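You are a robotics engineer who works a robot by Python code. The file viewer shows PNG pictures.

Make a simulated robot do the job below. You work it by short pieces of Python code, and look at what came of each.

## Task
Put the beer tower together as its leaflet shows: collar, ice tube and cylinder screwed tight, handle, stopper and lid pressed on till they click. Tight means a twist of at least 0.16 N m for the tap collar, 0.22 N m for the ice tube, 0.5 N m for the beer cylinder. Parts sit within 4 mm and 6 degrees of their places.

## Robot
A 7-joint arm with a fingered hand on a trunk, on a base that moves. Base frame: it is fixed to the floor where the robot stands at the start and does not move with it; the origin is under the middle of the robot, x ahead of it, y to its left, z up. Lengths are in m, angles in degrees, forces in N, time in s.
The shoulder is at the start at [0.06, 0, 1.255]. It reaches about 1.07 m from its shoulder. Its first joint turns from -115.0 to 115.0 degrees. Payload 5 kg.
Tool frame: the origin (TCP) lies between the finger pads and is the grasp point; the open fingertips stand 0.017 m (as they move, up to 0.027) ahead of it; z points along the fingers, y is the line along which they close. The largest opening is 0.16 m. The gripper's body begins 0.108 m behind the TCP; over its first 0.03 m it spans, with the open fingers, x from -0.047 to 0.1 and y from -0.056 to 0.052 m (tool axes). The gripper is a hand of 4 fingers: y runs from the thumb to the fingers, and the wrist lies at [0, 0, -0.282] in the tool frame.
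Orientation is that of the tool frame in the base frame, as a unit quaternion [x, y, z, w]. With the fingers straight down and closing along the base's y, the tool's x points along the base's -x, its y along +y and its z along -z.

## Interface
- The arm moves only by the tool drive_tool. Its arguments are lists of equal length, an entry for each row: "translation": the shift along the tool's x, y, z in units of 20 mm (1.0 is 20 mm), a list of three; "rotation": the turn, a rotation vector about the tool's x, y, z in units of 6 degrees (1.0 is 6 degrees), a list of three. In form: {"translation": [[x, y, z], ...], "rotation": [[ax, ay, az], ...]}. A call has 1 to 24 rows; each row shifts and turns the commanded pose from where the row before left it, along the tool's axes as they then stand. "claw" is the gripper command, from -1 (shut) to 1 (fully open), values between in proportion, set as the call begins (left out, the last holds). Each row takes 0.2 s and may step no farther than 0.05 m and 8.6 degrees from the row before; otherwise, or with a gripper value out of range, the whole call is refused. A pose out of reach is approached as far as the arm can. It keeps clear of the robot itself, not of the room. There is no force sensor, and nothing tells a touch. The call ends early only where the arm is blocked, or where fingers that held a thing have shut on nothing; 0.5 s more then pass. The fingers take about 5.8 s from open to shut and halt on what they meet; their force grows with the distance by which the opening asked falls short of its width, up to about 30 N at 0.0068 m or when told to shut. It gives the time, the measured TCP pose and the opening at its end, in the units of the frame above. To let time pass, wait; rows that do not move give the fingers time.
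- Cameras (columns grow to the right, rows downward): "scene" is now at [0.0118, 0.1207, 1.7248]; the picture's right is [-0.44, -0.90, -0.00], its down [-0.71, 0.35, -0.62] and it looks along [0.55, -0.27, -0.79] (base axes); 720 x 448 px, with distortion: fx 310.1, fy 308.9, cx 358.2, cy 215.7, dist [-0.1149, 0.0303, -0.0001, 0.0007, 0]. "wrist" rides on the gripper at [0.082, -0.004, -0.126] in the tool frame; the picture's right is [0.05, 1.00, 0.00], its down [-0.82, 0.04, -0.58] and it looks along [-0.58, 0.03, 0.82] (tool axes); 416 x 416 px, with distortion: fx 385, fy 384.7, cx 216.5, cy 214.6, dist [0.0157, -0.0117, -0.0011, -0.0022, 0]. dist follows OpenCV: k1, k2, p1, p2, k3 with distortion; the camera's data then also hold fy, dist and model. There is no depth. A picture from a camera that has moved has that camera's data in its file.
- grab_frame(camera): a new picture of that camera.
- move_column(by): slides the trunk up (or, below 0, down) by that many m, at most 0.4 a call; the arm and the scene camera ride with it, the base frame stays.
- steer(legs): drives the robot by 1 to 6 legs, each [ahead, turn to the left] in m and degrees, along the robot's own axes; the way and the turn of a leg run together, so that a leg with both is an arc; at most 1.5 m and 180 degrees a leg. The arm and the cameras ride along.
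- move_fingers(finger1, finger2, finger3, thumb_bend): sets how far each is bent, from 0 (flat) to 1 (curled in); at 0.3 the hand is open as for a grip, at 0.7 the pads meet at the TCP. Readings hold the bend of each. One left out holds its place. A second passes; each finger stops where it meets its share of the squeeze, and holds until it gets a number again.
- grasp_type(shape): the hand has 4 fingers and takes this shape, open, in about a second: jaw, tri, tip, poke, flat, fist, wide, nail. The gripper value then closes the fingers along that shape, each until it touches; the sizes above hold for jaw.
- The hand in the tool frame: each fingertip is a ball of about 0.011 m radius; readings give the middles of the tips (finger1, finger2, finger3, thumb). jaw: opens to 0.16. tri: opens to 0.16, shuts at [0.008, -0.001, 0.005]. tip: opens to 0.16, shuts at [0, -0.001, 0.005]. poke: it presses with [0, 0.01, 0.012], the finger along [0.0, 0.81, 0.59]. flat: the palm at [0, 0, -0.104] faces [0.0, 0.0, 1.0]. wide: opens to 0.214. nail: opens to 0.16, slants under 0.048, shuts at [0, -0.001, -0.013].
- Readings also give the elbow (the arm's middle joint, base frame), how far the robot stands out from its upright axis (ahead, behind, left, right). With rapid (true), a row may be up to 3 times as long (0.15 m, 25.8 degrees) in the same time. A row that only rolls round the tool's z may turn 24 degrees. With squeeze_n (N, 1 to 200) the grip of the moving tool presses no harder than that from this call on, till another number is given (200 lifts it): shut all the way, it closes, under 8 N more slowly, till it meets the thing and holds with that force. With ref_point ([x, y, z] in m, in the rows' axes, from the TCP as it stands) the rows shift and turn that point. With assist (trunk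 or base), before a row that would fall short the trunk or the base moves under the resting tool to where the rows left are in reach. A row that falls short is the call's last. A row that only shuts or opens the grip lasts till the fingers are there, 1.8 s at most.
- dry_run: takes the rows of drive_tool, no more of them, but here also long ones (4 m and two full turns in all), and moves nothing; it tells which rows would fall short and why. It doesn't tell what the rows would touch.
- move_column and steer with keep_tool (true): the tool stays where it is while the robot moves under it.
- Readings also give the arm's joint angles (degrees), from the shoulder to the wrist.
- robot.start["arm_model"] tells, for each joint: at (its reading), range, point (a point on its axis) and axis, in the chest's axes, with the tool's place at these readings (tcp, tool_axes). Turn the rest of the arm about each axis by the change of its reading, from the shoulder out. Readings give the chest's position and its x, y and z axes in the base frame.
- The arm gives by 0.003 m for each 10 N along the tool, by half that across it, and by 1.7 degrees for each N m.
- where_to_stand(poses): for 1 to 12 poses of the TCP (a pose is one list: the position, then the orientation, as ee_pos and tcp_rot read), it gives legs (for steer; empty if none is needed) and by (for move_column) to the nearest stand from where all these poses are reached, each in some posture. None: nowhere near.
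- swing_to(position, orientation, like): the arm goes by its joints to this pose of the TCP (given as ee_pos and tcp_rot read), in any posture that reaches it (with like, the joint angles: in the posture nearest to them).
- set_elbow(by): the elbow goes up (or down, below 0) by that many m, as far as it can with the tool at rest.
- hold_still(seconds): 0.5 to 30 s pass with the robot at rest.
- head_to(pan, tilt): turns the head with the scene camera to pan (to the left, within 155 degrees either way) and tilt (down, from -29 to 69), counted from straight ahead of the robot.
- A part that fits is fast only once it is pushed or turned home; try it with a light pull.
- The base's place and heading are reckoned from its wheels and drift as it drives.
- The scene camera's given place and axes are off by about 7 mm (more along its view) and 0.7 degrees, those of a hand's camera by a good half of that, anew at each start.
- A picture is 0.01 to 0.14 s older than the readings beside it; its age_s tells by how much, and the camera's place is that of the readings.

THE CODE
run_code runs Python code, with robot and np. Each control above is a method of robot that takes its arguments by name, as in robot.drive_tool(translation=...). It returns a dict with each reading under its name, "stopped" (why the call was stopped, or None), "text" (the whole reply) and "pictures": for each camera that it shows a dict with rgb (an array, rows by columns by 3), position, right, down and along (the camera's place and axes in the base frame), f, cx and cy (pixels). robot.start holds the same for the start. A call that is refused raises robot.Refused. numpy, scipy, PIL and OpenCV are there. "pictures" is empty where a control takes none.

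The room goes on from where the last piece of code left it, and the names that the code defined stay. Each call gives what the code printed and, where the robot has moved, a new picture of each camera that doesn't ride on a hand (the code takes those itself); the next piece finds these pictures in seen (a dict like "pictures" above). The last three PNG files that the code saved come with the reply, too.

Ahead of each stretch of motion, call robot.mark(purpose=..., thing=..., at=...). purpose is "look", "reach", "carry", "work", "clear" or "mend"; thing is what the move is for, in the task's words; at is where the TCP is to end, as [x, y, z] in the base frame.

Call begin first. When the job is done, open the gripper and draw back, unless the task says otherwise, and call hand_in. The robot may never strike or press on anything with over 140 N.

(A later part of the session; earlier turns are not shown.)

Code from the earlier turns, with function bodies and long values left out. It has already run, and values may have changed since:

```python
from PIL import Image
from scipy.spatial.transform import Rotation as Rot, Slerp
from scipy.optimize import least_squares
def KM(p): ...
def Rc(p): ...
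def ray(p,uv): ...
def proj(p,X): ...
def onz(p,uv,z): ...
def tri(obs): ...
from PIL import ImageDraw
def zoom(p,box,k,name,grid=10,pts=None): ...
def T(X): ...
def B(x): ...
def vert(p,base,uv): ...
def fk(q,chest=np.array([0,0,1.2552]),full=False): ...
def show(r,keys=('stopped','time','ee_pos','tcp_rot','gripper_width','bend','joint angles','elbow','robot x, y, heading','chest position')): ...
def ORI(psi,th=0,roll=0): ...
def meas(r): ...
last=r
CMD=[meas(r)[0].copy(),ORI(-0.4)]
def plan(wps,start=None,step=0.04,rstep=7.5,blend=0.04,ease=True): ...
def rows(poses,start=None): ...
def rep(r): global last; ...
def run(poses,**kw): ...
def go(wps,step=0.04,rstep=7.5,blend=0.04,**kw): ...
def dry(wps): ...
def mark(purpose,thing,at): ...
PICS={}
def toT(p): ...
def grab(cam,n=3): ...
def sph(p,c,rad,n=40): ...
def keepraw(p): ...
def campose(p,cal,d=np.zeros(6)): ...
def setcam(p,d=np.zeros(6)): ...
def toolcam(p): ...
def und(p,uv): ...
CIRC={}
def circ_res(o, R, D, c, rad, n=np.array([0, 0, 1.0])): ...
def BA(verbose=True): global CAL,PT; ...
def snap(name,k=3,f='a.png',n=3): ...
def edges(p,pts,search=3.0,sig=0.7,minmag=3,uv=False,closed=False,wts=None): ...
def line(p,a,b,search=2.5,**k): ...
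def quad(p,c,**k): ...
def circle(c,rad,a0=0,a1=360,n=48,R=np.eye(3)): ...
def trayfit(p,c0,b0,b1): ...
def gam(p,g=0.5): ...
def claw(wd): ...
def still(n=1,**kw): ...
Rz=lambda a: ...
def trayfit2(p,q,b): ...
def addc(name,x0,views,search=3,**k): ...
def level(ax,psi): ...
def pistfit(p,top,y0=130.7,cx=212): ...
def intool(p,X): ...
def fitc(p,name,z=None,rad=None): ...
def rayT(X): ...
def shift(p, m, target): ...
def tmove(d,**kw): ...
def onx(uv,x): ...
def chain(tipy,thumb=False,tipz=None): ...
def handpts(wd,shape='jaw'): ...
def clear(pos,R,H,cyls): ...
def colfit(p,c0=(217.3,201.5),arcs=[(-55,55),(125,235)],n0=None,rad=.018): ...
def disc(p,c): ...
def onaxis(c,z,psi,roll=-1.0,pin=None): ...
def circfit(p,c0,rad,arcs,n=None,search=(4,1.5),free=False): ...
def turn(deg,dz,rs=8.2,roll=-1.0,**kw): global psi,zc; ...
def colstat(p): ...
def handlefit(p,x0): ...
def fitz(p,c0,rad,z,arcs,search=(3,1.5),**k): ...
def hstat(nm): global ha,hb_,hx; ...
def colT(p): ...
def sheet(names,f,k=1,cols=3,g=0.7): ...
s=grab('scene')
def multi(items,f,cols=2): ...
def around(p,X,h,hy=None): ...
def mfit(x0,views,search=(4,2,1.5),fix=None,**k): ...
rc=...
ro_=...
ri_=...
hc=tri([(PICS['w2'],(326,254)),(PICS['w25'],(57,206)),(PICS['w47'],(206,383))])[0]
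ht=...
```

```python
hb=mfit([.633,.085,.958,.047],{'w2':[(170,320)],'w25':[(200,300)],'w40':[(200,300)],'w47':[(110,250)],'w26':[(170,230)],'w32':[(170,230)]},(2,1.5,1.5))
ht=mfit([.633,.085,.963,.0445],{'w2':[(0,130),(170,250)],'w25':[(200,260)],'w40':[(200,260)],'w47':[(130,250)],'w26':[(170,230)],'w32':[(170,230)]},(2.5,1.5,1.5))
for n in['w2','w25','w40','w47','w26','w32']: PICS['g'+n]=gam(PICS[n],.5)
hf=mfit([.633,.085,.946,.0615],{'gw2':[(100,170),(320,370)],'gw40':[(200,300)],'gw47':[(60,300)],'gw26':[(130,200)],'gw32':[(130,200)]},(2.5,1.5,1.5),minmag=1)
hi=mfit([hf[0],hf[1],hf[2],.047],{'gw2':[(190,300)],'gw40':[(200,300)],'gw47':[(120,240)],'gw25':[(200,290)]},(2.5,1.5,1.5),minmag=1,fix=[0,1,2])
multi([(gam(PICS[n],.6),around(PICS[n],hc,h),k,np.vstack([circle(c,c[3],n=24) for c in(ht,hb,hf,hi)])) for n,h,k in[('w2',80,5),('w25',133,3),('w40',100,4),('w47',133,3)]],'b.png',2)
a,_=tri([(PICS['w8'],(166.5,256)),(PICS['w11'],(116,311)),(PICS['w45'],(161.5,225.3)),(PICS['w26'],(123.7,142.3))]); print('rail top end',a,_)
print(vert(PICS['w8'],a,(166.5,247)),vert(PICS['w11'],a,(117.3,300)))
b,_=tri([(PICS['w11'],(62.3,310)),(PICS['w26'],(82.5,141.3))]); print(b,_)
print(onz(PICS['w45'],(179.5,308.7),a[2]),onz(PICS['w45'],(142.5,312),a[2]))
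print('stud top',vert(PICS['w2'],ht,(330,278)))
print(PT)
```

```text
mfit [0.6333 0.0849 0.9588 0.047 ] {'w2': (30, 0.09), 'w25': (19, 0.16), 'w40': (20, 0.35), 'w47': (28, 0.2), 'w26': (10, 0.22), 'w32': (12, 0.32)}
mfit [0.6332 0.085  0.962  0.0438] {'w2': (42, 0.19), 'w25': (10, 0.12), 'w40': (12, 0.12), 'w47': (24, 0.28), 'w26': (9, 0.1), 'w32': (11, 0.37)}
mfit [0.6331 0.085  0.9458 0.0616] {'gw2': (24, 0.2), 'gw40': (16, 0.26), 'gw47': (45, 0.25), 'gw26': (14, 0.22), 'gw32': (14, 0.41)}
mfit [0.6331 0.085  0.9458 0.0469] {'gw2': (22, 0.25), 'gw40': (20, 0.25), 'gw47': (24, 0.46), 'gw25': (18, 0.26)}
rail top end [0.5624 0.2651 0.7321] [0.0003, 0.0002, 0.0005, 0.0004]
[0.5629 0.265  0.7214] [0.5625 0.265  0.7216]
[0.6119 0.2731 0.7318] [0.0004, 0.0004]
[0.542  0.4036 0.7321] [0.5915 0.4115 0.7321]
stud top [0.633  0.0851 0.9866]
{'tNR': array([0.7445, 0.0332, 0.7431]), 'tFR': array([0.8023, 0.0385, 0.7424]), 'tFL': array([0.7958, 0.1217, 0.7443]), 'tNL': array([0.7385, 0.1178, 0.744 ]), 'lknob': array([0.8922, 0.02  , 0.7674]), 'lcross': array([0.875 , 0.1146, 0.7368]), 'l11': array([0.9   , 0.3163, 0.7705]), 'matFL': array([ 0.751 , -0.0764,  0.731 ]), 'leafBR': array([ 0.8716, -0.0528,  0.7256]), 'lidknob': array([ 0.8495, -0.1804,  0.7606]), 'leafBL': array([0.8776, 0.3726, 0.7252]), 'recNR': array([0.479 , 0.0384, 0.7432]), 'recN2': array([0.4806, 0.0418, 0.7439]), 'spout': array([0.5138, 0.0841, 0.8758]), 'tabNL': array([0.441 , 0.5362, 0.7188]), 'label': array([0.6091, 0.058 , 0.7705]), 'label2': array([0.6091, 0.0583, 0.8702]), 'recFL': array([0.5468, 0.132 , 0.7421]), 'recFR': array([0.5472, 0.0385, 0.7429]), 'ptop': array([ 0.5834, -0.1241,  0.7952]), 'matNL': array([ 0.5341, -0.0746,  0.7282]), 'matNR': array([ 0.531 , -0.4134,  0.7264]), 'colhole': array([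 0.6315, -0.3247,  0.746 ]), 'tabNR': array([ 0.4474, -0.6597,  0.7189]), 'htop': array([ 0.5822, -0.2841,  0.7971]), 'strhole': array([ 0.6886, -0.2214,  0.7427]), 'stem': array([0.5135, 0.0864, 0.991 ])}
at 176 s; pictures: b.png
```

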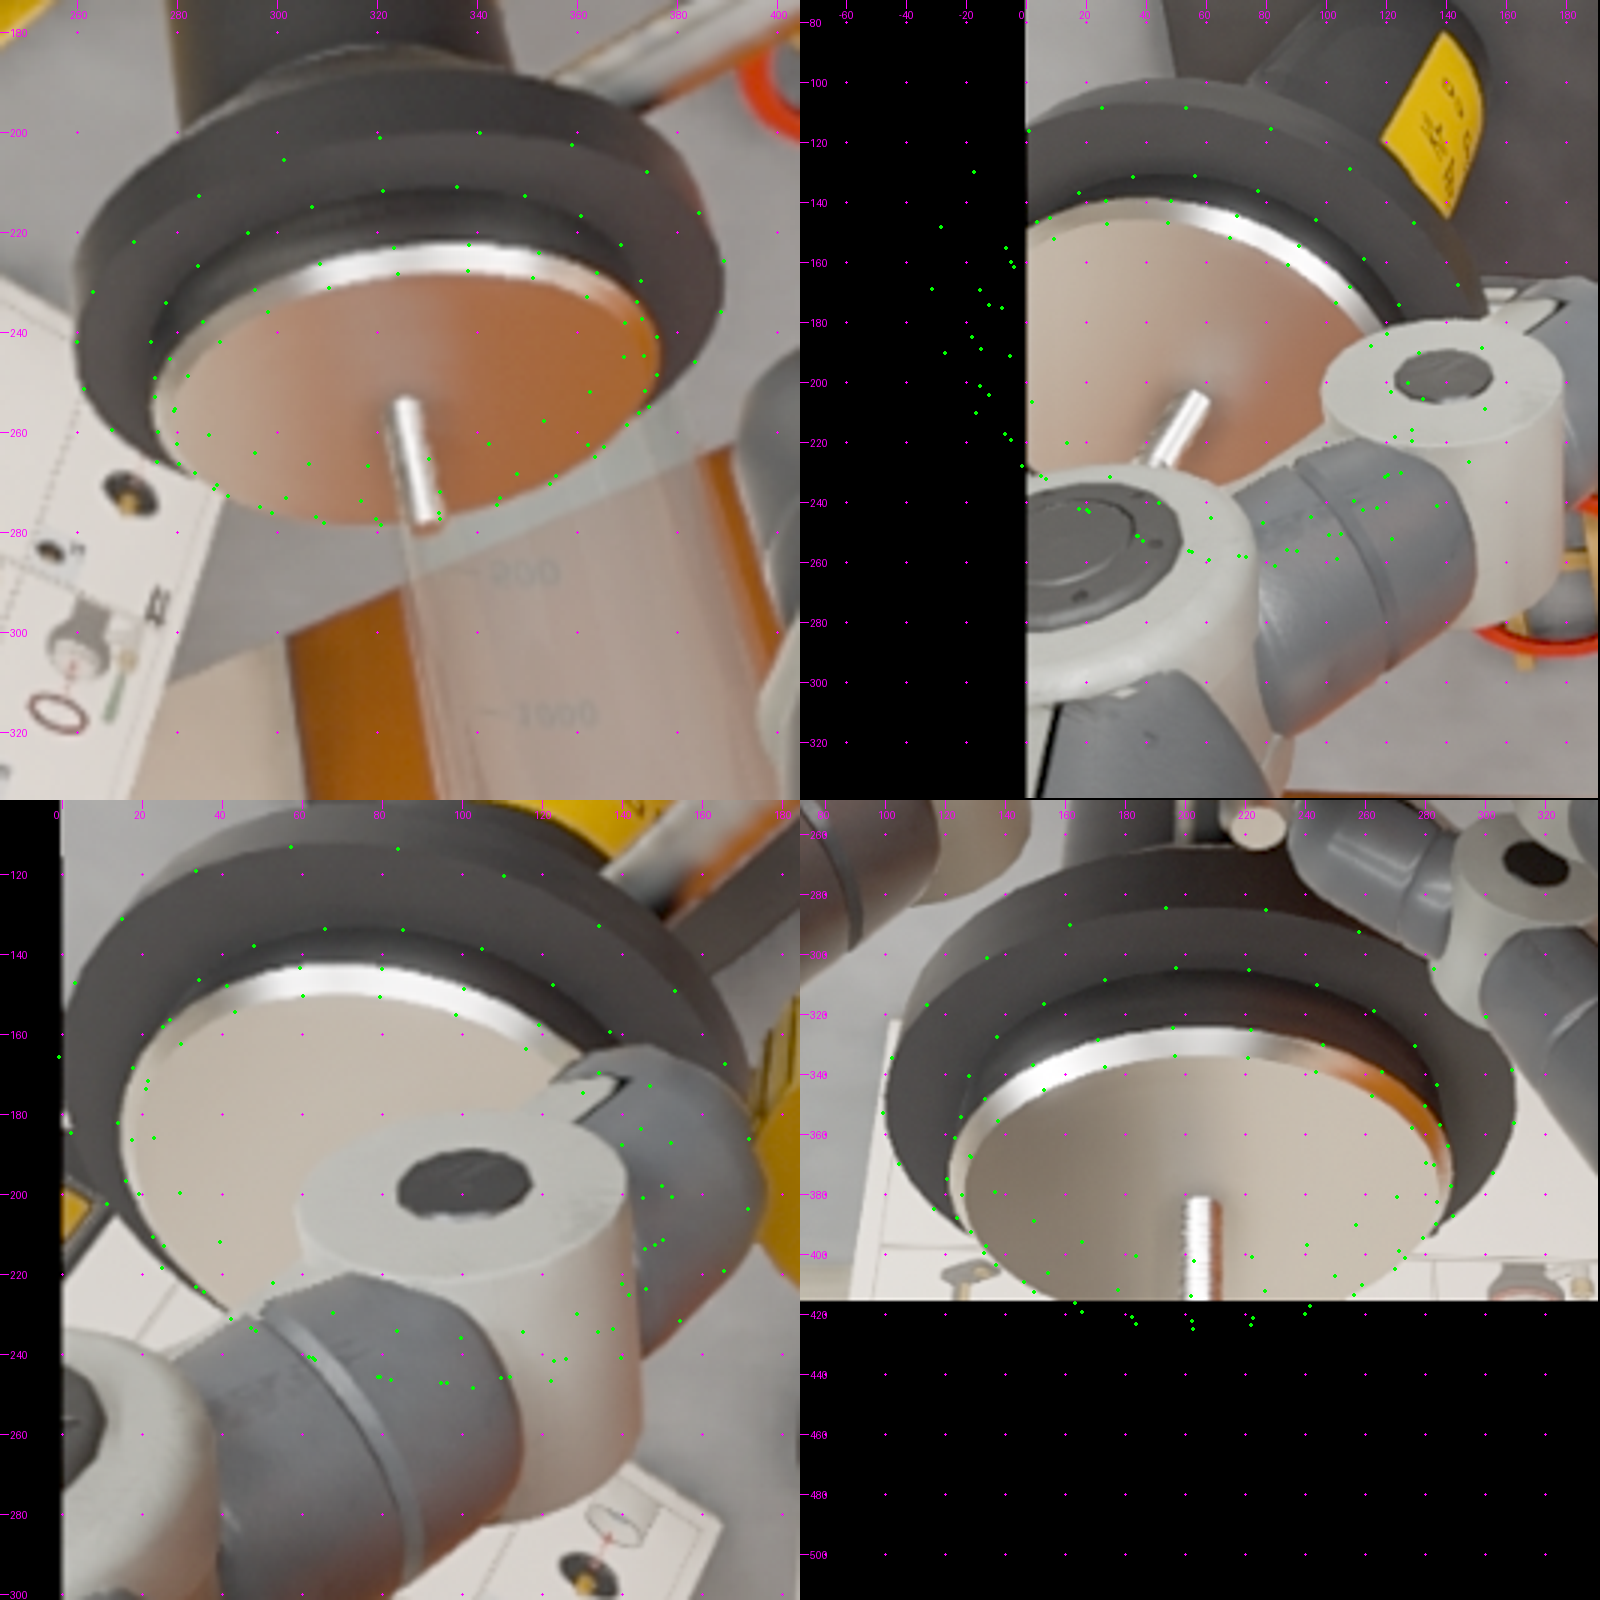

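```python
HC=np.array([.6332,.085]); RING=np.array([.5773,.339,.7365])
print(tri([(PICS['w3'],(230,290)),(PICS['w5'],(189,365)),(PICS['w6'],(190,362)),(PICS['w40'],(218,262))]))
cc=tri([(PICS['w3'],(230,293)),(PICS['w5'],(189,365)),(PICS['w6'],(190,362)),(PICS['w40'],(218,262))])[0]
multi([(gam(PICS[n],.7),around(PICS[n],cc,70,50),6,np.vstack([circle(cc,.057,n=24),circle([cc[0],cc[1],.7225],.057,n=24)])) for n in['w3','w4','w6','w40']],'a.png',2)
print(last['text'])
dry([(CMD[0]+[0,0.05,.04],ORI(120)),((.577,.339,.92),ORI(105)),((.577,.339,.74),ORI(105))])
```

```text
(array([0.7622, 0.3817, 0.7353]), [0.0047, 0.0024, 0.0017, 0.0012])
time: 175.8
ee_pos: [0.5019, -0.1397, 1.0303]
tcp_rot: [0.75, -0.662, -0.012, 0.015]
gripper_width: 0.0577
shape: tip
bend: [0.07, 0.55, 0.08, 0.56]
fingertips: [[0.0304, 0.1189, -0.0105], [0.0005, 0.0404, 0.0064], [-0.0297, 0.1173, -0.0099], [-0.0002, -0.0407, 0.0035]]
joint angles: [-78.6, 34.1, -76.3, 137.5, 32.8, 54.0, 100.5]
elbow: [0.3362, 0.1074, 1.5674]
joints allow a turn about the tool's z of: [140.0, -320.0]
trunk travel left (down, up): [-0.864, 0.126]
robot x, y, heading: [0.1175, -0.0231, -25.6]
stands out: [0.482, 0.302, 0.345, 0.345]
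chest position: [0.1174, -0.0253, 1.2545]
chest axes: [[0.9035, -0.4285, -0.0001], [0.4285, 0.9035, -0.0002], [0.0001, 0.0001, 1.0]]
head pan, tilt: [-4.0, 52.0]
every row is in reach
fingertips at the last pose, as now bent (base frame): [[0.546, 0.054, 0.75], [0.629, 0.07, 0.734], [0.558, 0.113, 0.75], [0.709, 0.055, 0.736]]
at 176 s; pictures: scene, a.png
```

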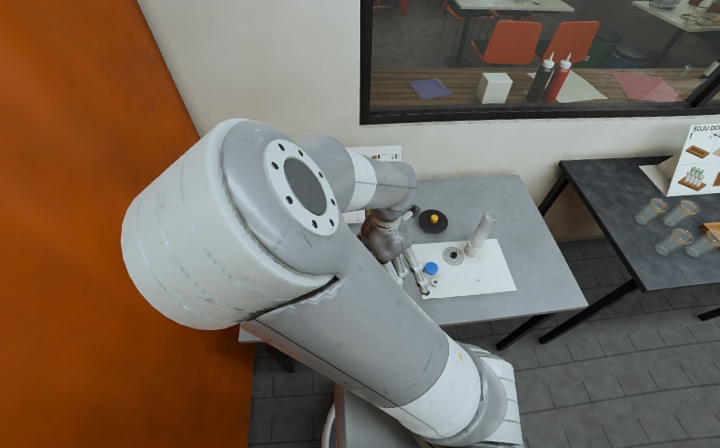

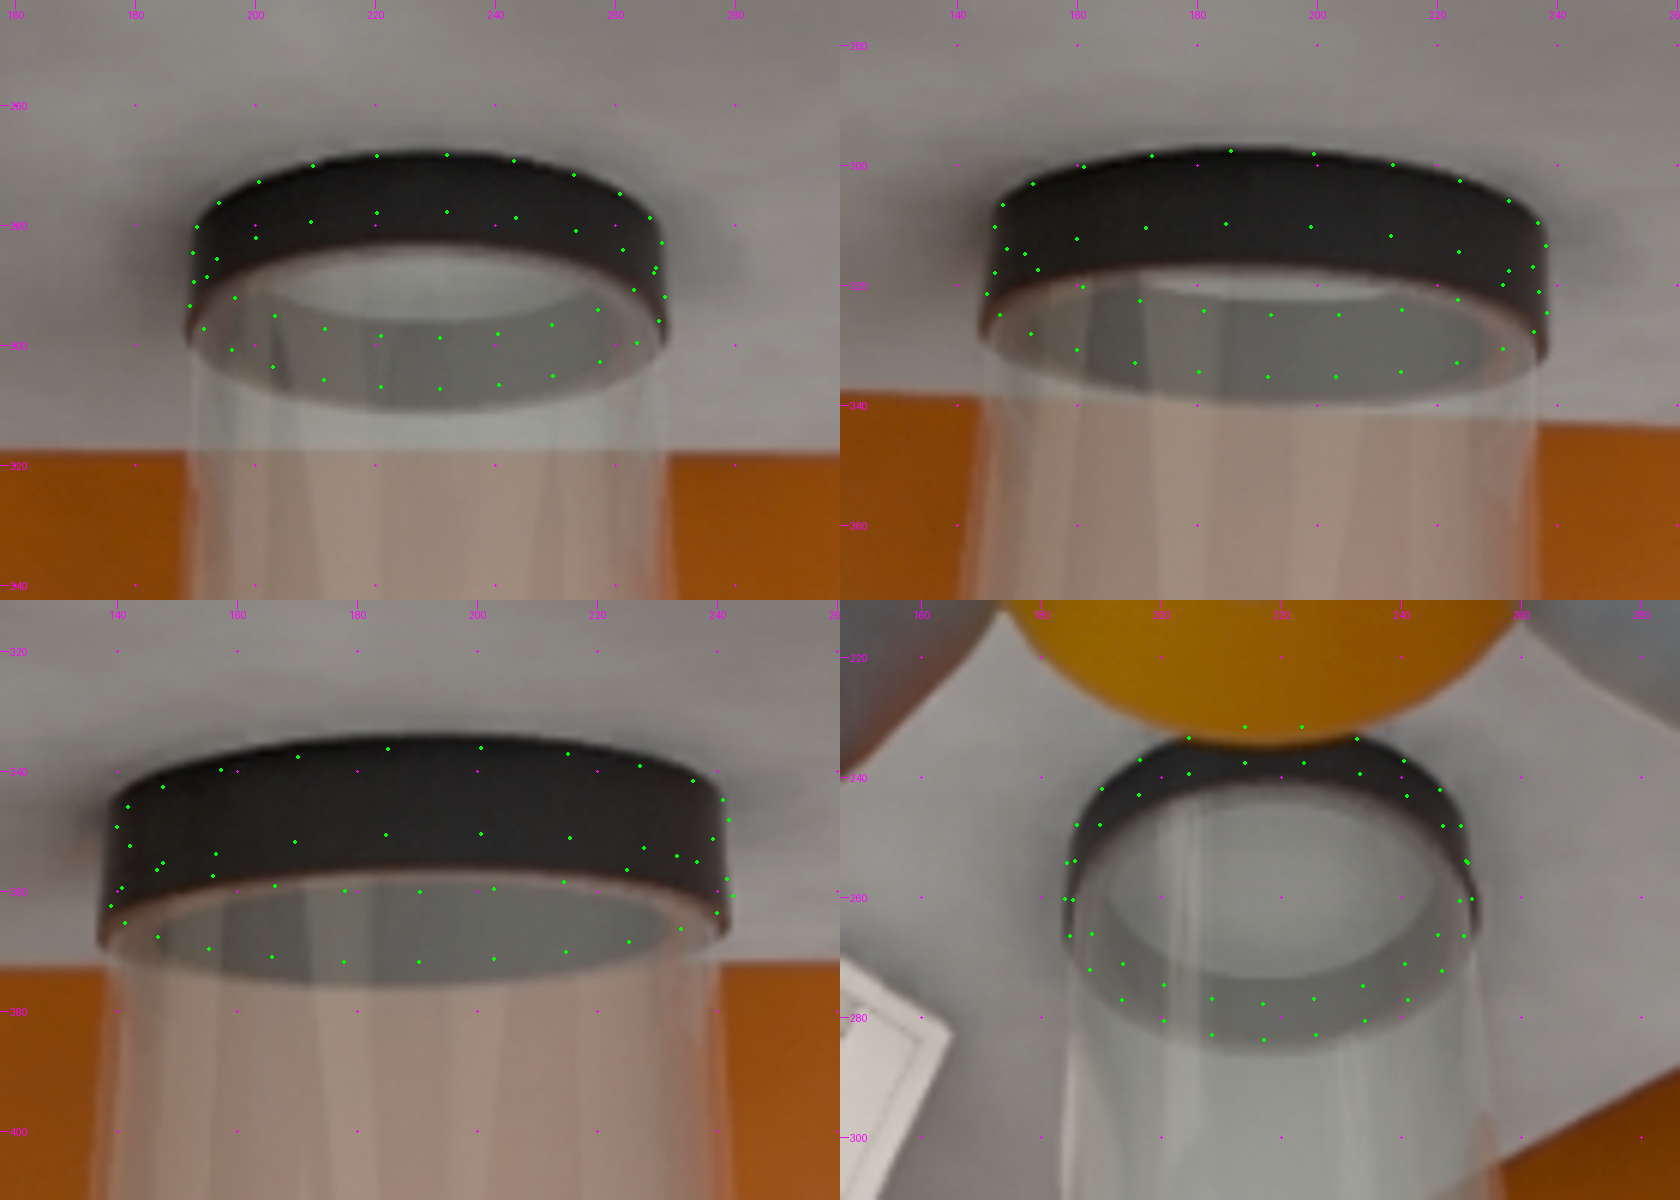

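```python
cb=mfit([.762,.38,.7215,.057],{'w3':[(190,350)],'w4':[(190,350)],'w5':[(190,350)],'w6':[(190,350)],'w40':[(150,200),(270,320)]},(3,1.5,1.5))
OB=[(cb[0],cb[1],.72,1.01,.058),(HC[0],HC[1],.72,.99,.062),(.5135,.0857,.87,1.05,.018)]
CMD[0]=CMD[0]+np.array([.0024,.0003,0])
wps=[((.508,.13,1.085),ORI(120,0,-1)),((.570,.325,1.03),ORI(103,0,-1)),((.5773,.339,.81),ORI(99,0,-1))]
H=handpts(.15,'jaw')
print(np.array([clear(p,R,H,OB) for p,R in plan(wps)]).min(0))
mark('reach','seal ring',(.5773,.339,.741))
r=robot.grasp_type(shape='jaw'); rep(r)
r=go(wps,blend=.08,claw=claw(.134),squeeze_n=20)
print(r['fingertips'])
p=snap('w96')
```

```text
mfit [0.7626 0.3846 0.7198 0.0573] {'w3': (32, 0.4), 'w4': (32, 0.61), 'w5': (32, 0.29), 'w6': (32, 0.28), 'w40': (20, 0.38)}
[0.0335 0.0386 0.0361]
t 176.7 stop None pos [0.5139 0.0856 1.0303] err mm [-0.3 -0.2 -0.3] rot err [-0.1   0.13  0.06] w 0.1594 q [-78.6, 34.1, -76.3, 137.5, 32.8, 54.0, 100.5] elbow [0.2593 0.2394 1.5674] chest z 1.2546
t 180.1 stop None pos [0.5775 0.3417 0.8102] err mm [0.2 2.7 0.2] rot err [ 0.18  0.04 -0.26] w 0.1318 q [-80.6, 75.5, -53.9, 104.5, 65.6, 62.0, 137.7] elbow [0.273  0.3961 1.3308] chest z 1.2546
[[0.0293, 0.0782, 0.0059], [-0.0001, 0.0771, 0.0062], [-0.0299, 0.0766, 0.0052], [0.0008, -0.0789, 0.0033]]
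at 180 s; pictures: scene, a.png
```

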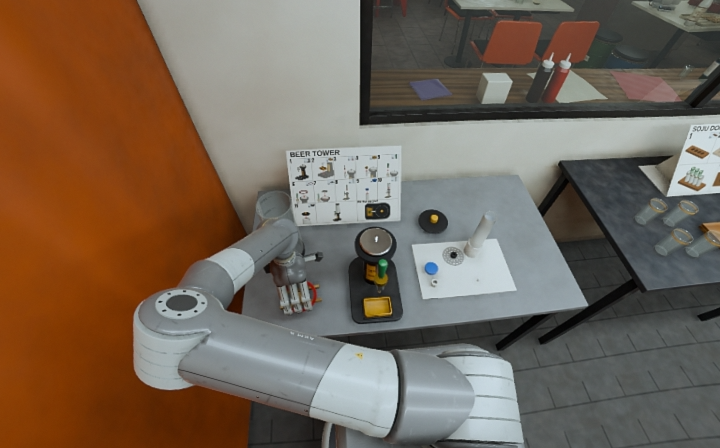

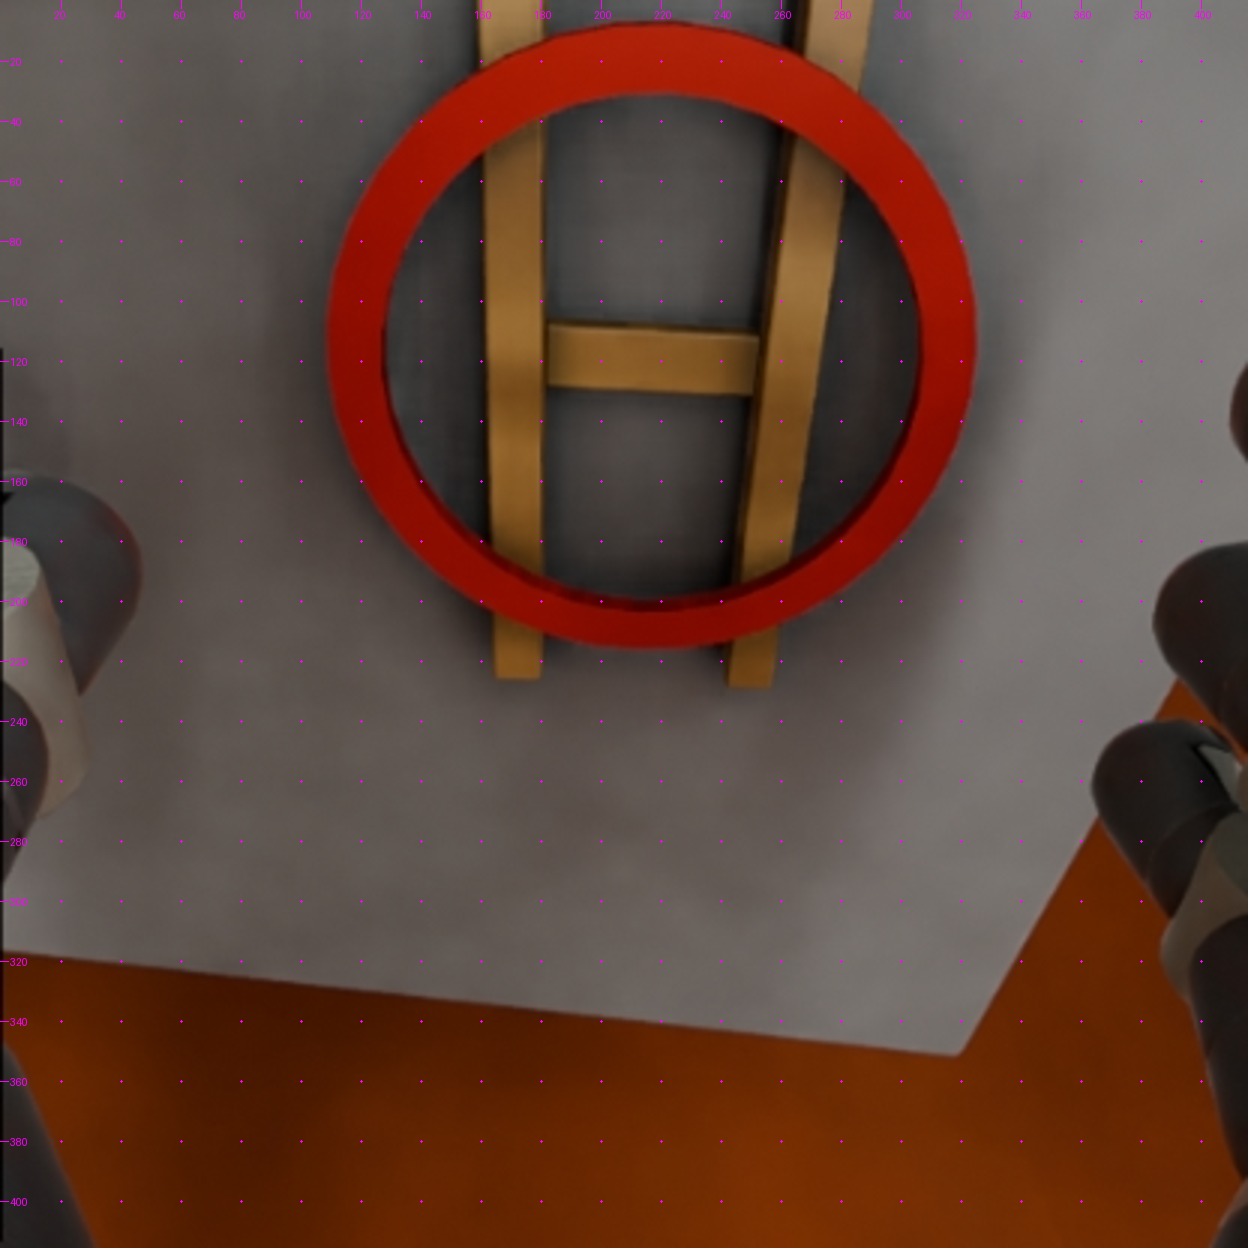

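```python
S1=grab('scene')
ro_=mfit(np.r_[RING,.057],{'w96':[(-40,220)],'w8':[(0,180)],'w11':[(0,180)],'w10':[(0,180)],'w45':[(20,180)],'w26':[(-30,50)]})
ri_=mfit(np.r_[RING,.048],{'w96':[(230,330)],'w8':[(180,290)],'w11':[(180,360)],'w10':[(180,360)],'w45':[(170,290)],'w26':[(190,350)],'w95':[(230,340)]},(2,1.5))
for rr in(.0565,.057,.0575): circfit(p,RING,rr,[(-40,220)])
print(p['tool'][0],CMD[0])
print(tri([(p,(249.5,228.3)),(PICS['w45'],(179.5,308.7))]),tri([(p,(319,351.5)),(PICS['w45'],(247,361)),(PICS['w11'],(198,358))]))
print([onz(p,uv,.732) for uv in[(242,228),(257,228.3),(164.7,225.5),(180,226)]])
```

```text
mfit [0.5778 0.3386 0.7369 0.057 ] {'w96': (52, 0.1), 'w8': (36, 0.12), 'w11': (36, 0.18), 'w10': (36, 0.21), 'w45': (32, 0.36), 'w26': (16, 0.16)}
mfit [0.5775 0.3384 0.7378 0.0477] {'w96': (20, 0.3), 'w8': (22, 0.23), 'w11': (36, 0.19), 'w10': (36, 0.46), 'w45': (24, 0.15), 'w26': (30, 0.21), 'w95': (21, 0.08)}
circ [0.5781 0.3379 0.7386] n 43 med 0.05
circ [0.5779 0.3385 0.7369] n 43 med 0.05
circ [0.5777 0.3392 0.7352] n 43 med 0.05
[0.5785 0.3397 0.8095] [0.5773 0.339  0.81  ]
(array([0.5423, 0.4039, 0.7315]), [0.0004, 0.0004]) (array([0.4386, 0.5379, 0.7182]), [0.002, 0.0019, 0.0013])
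[array([0.5476, 0.4039, 0.732 ]), array([0.5379, 0.4022, 0.732 ]), array([0.597 , 0.4115, 0.732 ]), array([0.5873, 0.41  , 0.732 ])]
at 180 s; pictures: none, as the robot has not moved
```

```python
RING=np.array([.5778,.3386,.735])
R=ORI(99,0,-1); g=RING-R@np.array([0,.001,.0047])-[.0005,.0007,0]
mark('reach','seal ring',g)
r=go([(g,R)],step=.02)
r=still(1,claw=claw(.09),squeeze_n=8); print(r['fingertips'])
p=snap('w97')
```

```text
t 181.5 stop None pos [0.5789 0.3391 0.7381] err mm [ 0.5  1.1 -1.6] rot err [ 0.02 -0.01 -0.26] w 0.1318 q [-77.7, 82.5, -49.2, 99.6, 72.3, 57.9, 137.4] elbow [0.2909 0.3943 1.2787] chest z 1.2546
t 182.8 stop None pos [0.5789 0.3391 0.7385] err mm [ 0.5  1.1 -1.2] rot err [ 0.02 -0.01 -0.26] w 0.104 q [-77.7, 82.4, -49.2, 99.7, 72.4, 57.8, 137.3] elbow [0.2909 0.3943 1.2787] chest z 1.2545
[[0.0303, 0.0581, 0.0064], [0.0007, 0.065, 0.0053], [-0.03, 0.0576, 0.006], [0.0002, -0.068, 0.0039]]
at 183 s; pictures: scene, a.png
```

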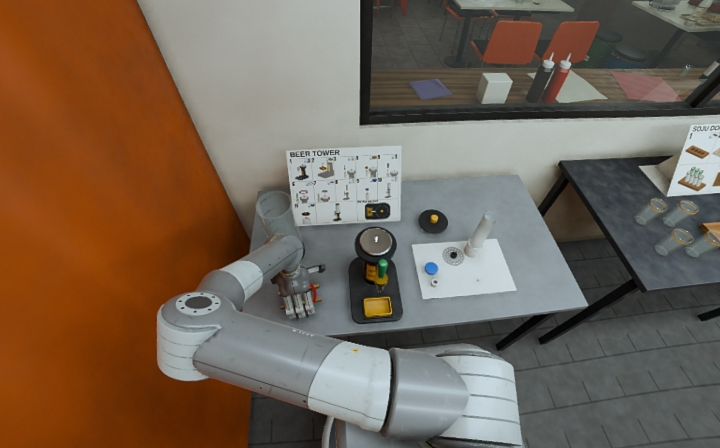

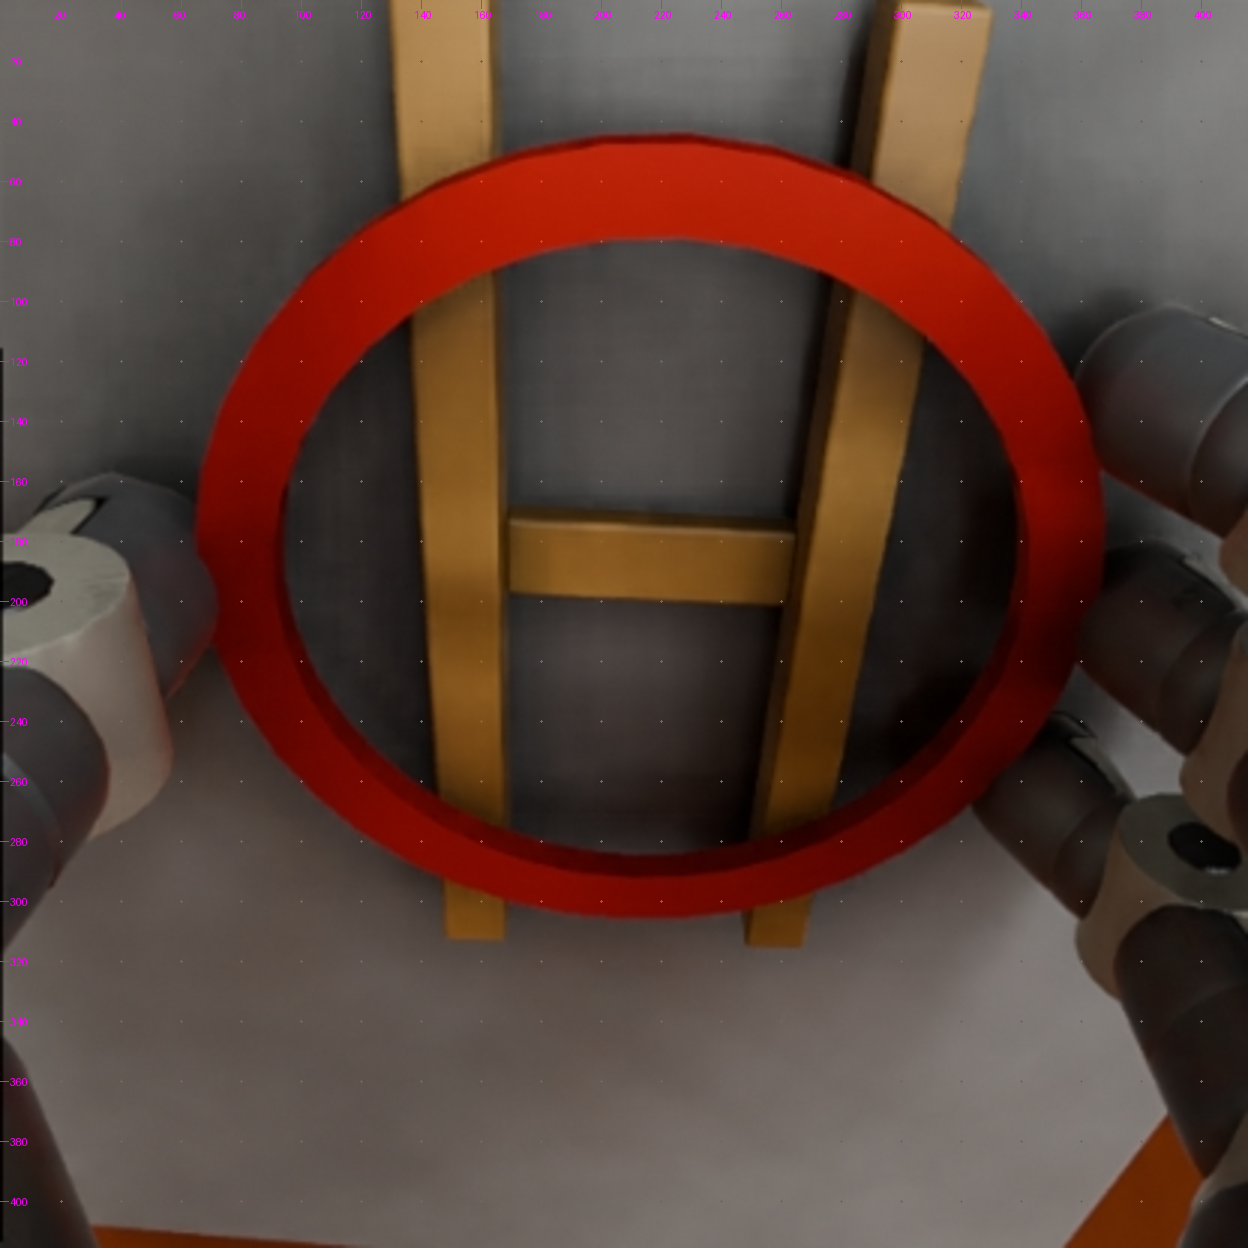

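```python
def ringfit(p,x0=(0,0,.002,0,0)):
    q=toolcam(p); x=np.array(x0,float)
    def fr(x):
        Rr=Rot.from_rotvec([x[3],x[4],0]).as_matrix(); return Rr
    for sr in(5,2,1.5):
        Rr=fr(x); E=[]
        for rad,arcs in((.057,[(130,250),(280,290),(72,80)]),(.048,[(-60,60)])):
            e=np.vstack([edges(q,circle(x[:3],rad,a,b,max(4,int((b-a)/4)),Rr),sr) for a,b in arcs]); E.append((rad,und(q,e)))
        so=least_squares(lambda y:np.concatenate([circ_res(q['position'],Rc(q),D,y[:3],rad,fr(y)[:,2]) for rad,D in E]),x,x_scale=1e-3,loss='cauchy',f_scale=.5); x=so.x
    print('ring in tool',x[:3],'tilt',np.degrees(x[3:]),np.median(np.abs(so.fun)).round(2),len(so.fun)); return x[:3],fr(x)[:,2]
ringfit(p)
mark('carry','seal ring',(HC[0],HC[1],.962))
r=go([(CMD[0]+[0,0,.04],CMD[1])],step=.012); print(r['fingertips'])
p=snap('w98'); ringfit(p)
```

```text
ring in tool [-0.0012 -0.0005  0.0018] tilt [0.7697 0.3389] 0.13 68
t 184.2 stop None pos [0.5783 0.3394 0.7783] err mm [-0.   1.3 -1.4] rot err [ 0.23 -0.12 -0.26] w 0.1001 q [-79.4, 78.7, -51.9, 102.8, 69.1, 60.3, 137.0] elbow [0.284  0.3979 1.3078] chest z 1.2556
[[0.0302, 0.0572, 0.0056], [0.0007, 0.0639, 0.0059], [-0.0305, 0.0571, 0.0051], [0.0002, -0.068, 0.0039]]
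ring in tool [-0.0012 -0.0009  0.0018] tilt [1.0643 0.1916] 0.11 68
at 184 s; pictures: scene, a.png
```

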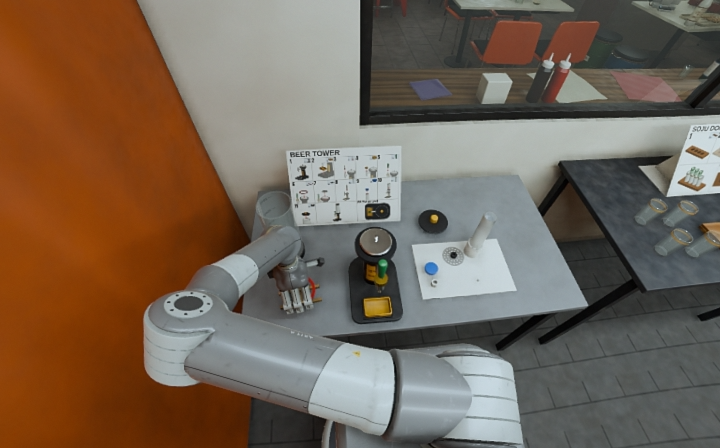

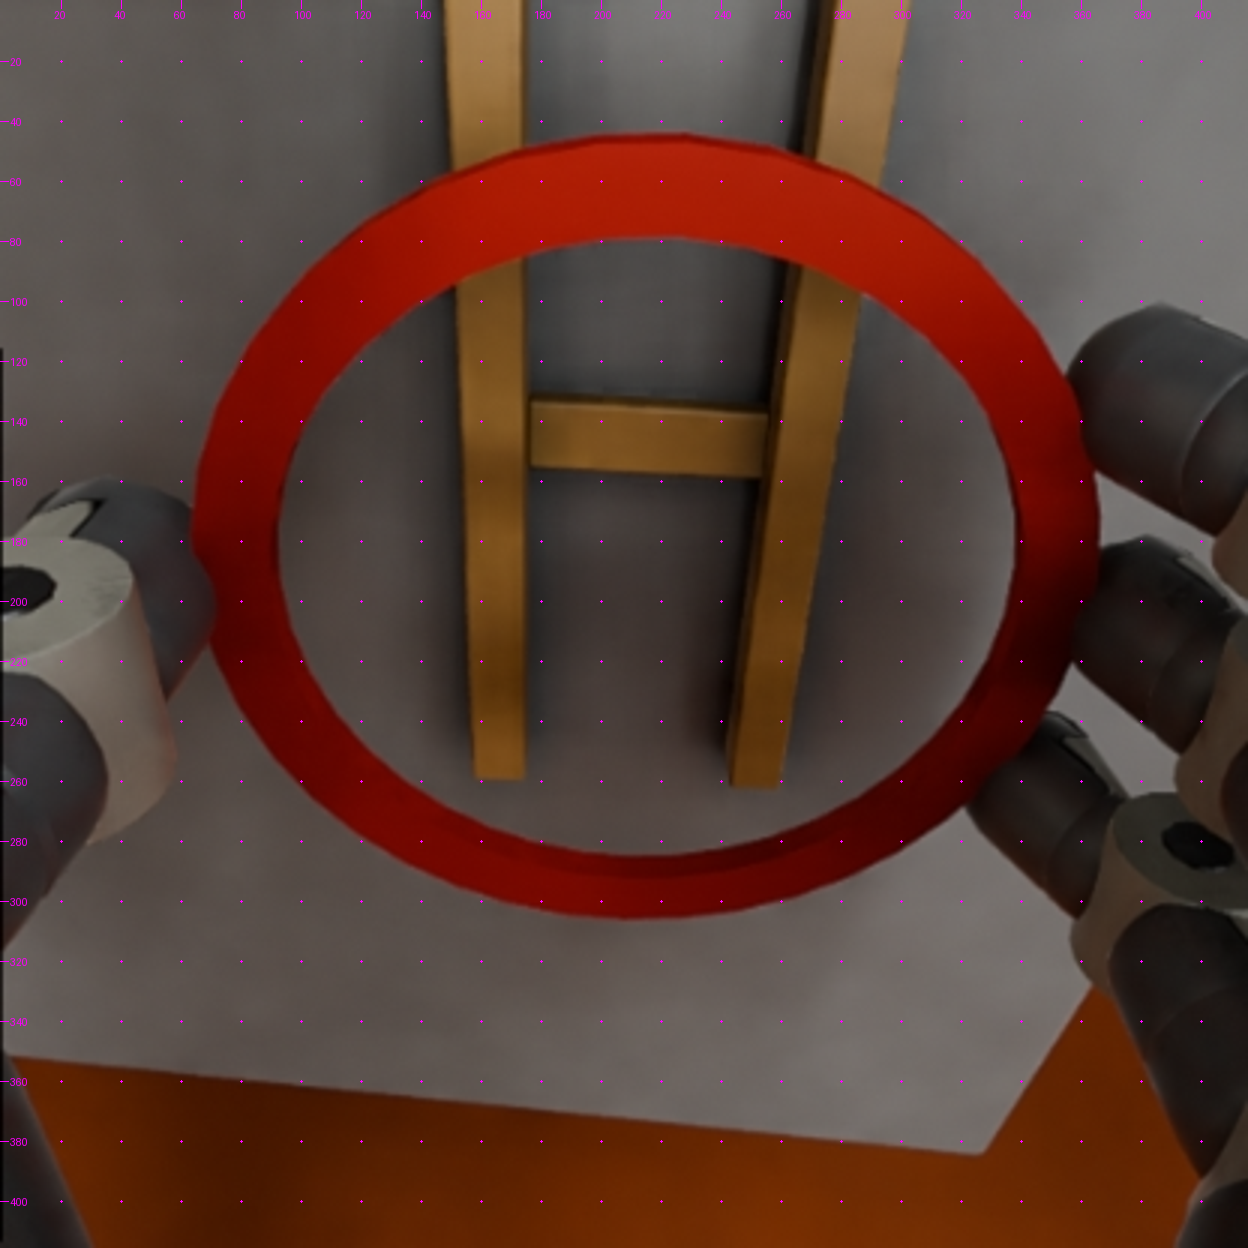

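```python
rc_,rn=ringfit(p)
R=level(rn,178)
wps=[((.585,.32,1.0),level(rn,135)),((.628,.17,1.035),level(rn,170)),((HC[0],HC[1]+.005,1.03),R),(np.r_[HC,.972]-R@rc_,R)]
H=np.vstack([handpts(.114,'jaw'),np.c_[circle([0,0,.004],.054),np.full(48,.004)]])
print(np.array([clear(a,b,H,[OB[0],OB[2],(*HC,.7,.962,.047),(*HC,.7,.987,.004)]) for a,b in plan(wps,step=.03,blend=.07)]).min(0))
r=go(wps,step=.03,blend=.07); print(r['fingertips'])
p=snap('w99'); rc_,rn=ringfit(p)
```

```text
ring in tool [-0.0012 -0.0009  0.0018] tilt [1.0643 0.1916] 0.11 68
[0.0365 0.04   0.0049 0.0311]
t 188.4 stop None pos [0.6343 0.0848 0.9738] err mm [-0.1  0.7  0. ] rot err [-0.07  0.13 -0.18] w 0.1001 q [-49.9, 41.5, -50.1, 119.0, 34.0, 49.4, 48.4] elbow [0.3803 0.2164 1.529 ] chest z 1.2541
[[0.0302, 0.0572, 0.0056], [0.0007, 0.0639, 0.0059], [-0.0305, 0.0571, 0.0051], [0.0002, -0.068, 0.0039]]
ring in tool [-0.0012 -0.001   0.0017] tilt [ 1.0542 -0.1396] 0.1 68
at 188 s; pictures: scene, a.png
```

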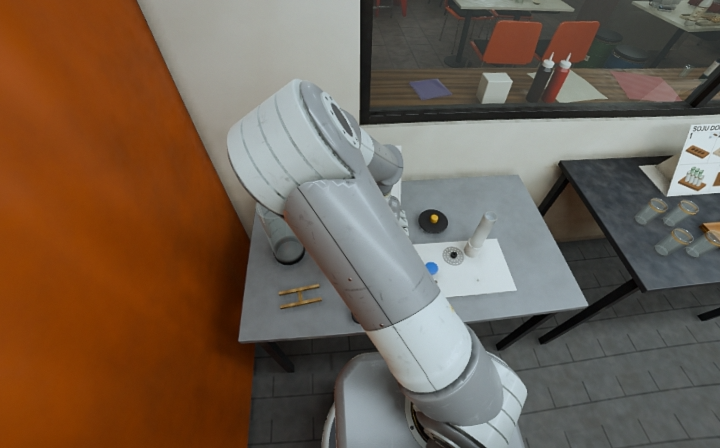

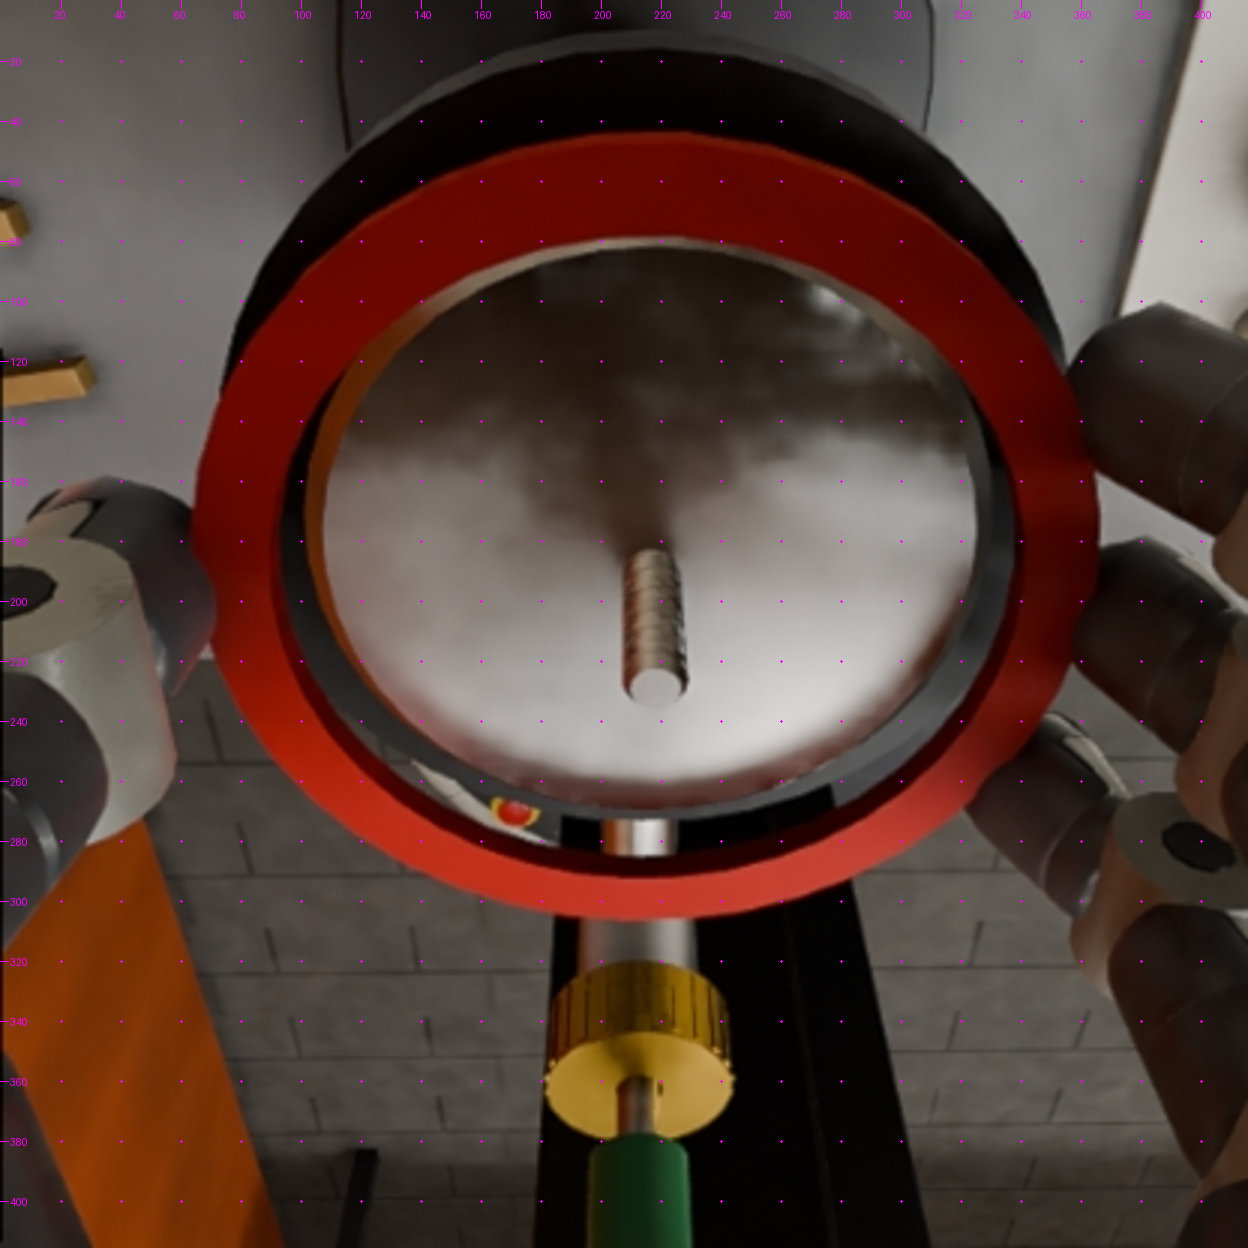

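```python
tp,tR=p['tool']
print('ring',tp+tR@rc_, tR@rn)
a=circfit(p,[*HC,.962],.044,[(-30,30),(50,100),(260,290)],search=(2.5,1.5))
b=circfit(p,[*HC,.9458],.062,[(-30,30),(160,200)],search=(2.5,1.5))
st=onz(p,(218,228.5),.9866); print(st, vert(p,a,(218,228.5)))
fitz(p,st,.0033,.9866,[(0,360)],search=(1.5,1.5))
zoom(p,(150,150,290,290),8,'a.png',pts=np.vstack([circle([*a[:2],.962],.004,n=12),circle([*a[:2],.986],.004,n=12)]))
```

```text
ring [0.6326 0.0839 0.9731] [-0.0083 -0.001  -1.    ]
circ [0.6342 0.0851 0.9644] n 22 med 0.39
circ [0.6328 0.0844 0.9462] n 15 med 0.34
[0.6317 0.0834 0.9866] [0.6343 0.0835 0.99  ]
fitz [0.6313 0.0834 0.0031] 60 0.21
at 188 s; pictures: a.png
```

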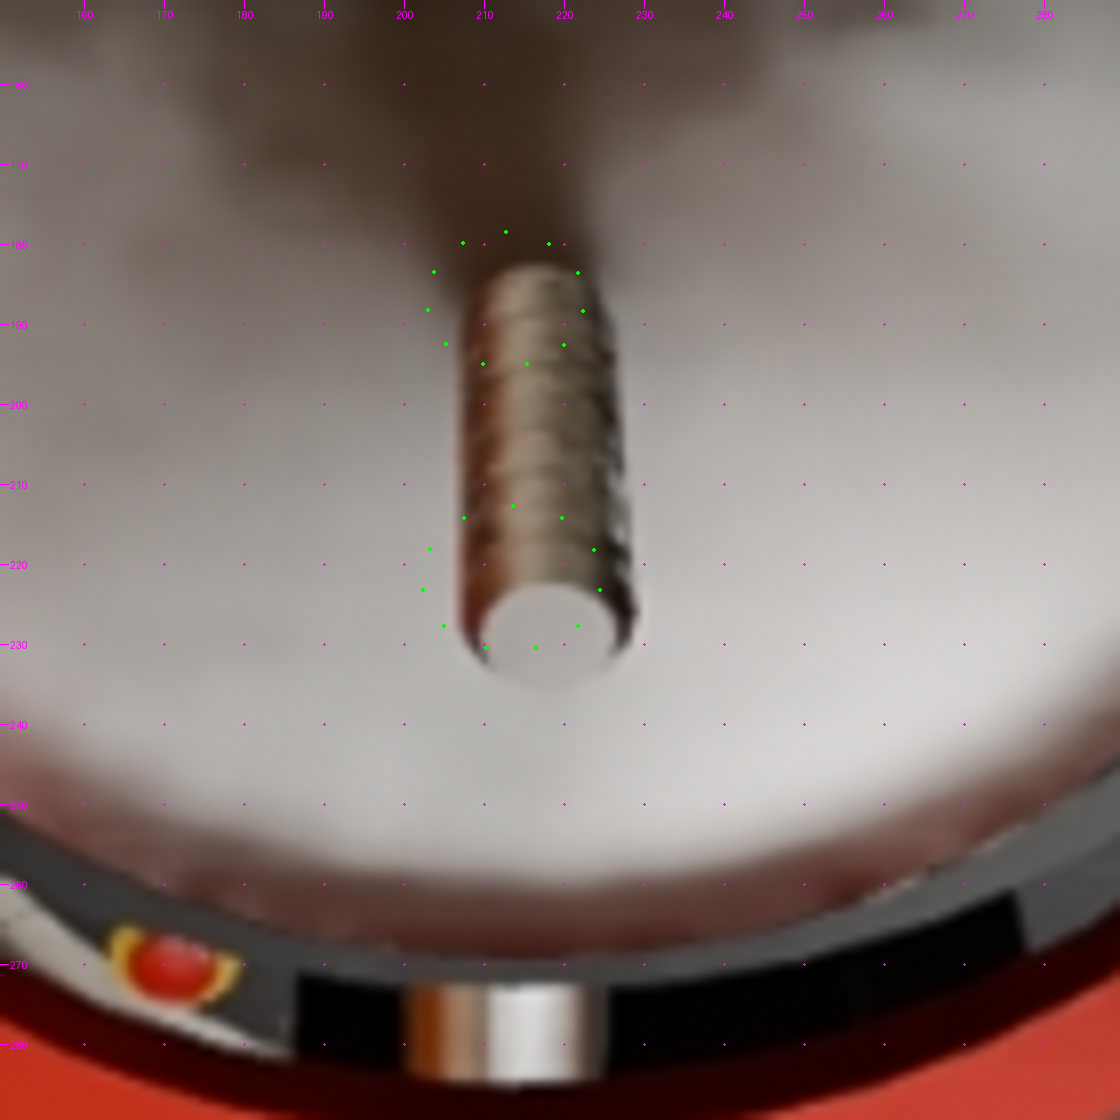

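```python
r=go([(CMD[0]+[0,0,-.0118],CMD[1])],step=.004); print(r['fingertips'])
p=snap('w100',f='b.png'); c2,n2=ringfit(p)
if np.linalg.norm(c2-rc_)<.002 and np.degrees(np.arccos(n2@rn))<2:
    mark('clear','seal ring',CMD[0]+[0,0,.06])
    r=still(1,claw=claw(.128))
    p=snap('w101')
```

```text
t 189.7 stop None pos [0.6336 0.0844 0.9621] err mm [-0.7  0.3  0.1] rot err [-0.07  0.13 -0.18] w 0.1001 q [-48.8, 42.6, -48.6, 119.1, 35.9, 47.9, 47.7] elbow [0.3832 0.2146 1.5253] chest z 1.2541
[[0.0302, 0.0572, 0.0056], [0.0007, 0.0639, 0.0059], [-0.0305, 0.0571, 0.0051], [0.0002, -0.068, 0.0039]]
ring in tool [-0.0013 -0.001   0.0014] tilt [0.8993 0.4056] 0.13 68
t 191.1 stop None pos [0.6341 0.0846 0.9619] err mm [-0.3  0.5 -0.1] rot err [-0.07  0.13 -0.18] w 0.127 q [-48.8, 42.7, -48.6, 119.1, 36.0, 47.9, 47.7] elbow [0.3832 0.2146 1.5253] chest z 1.2541
at 191 s; pictures: scene, b.png, a.png
```

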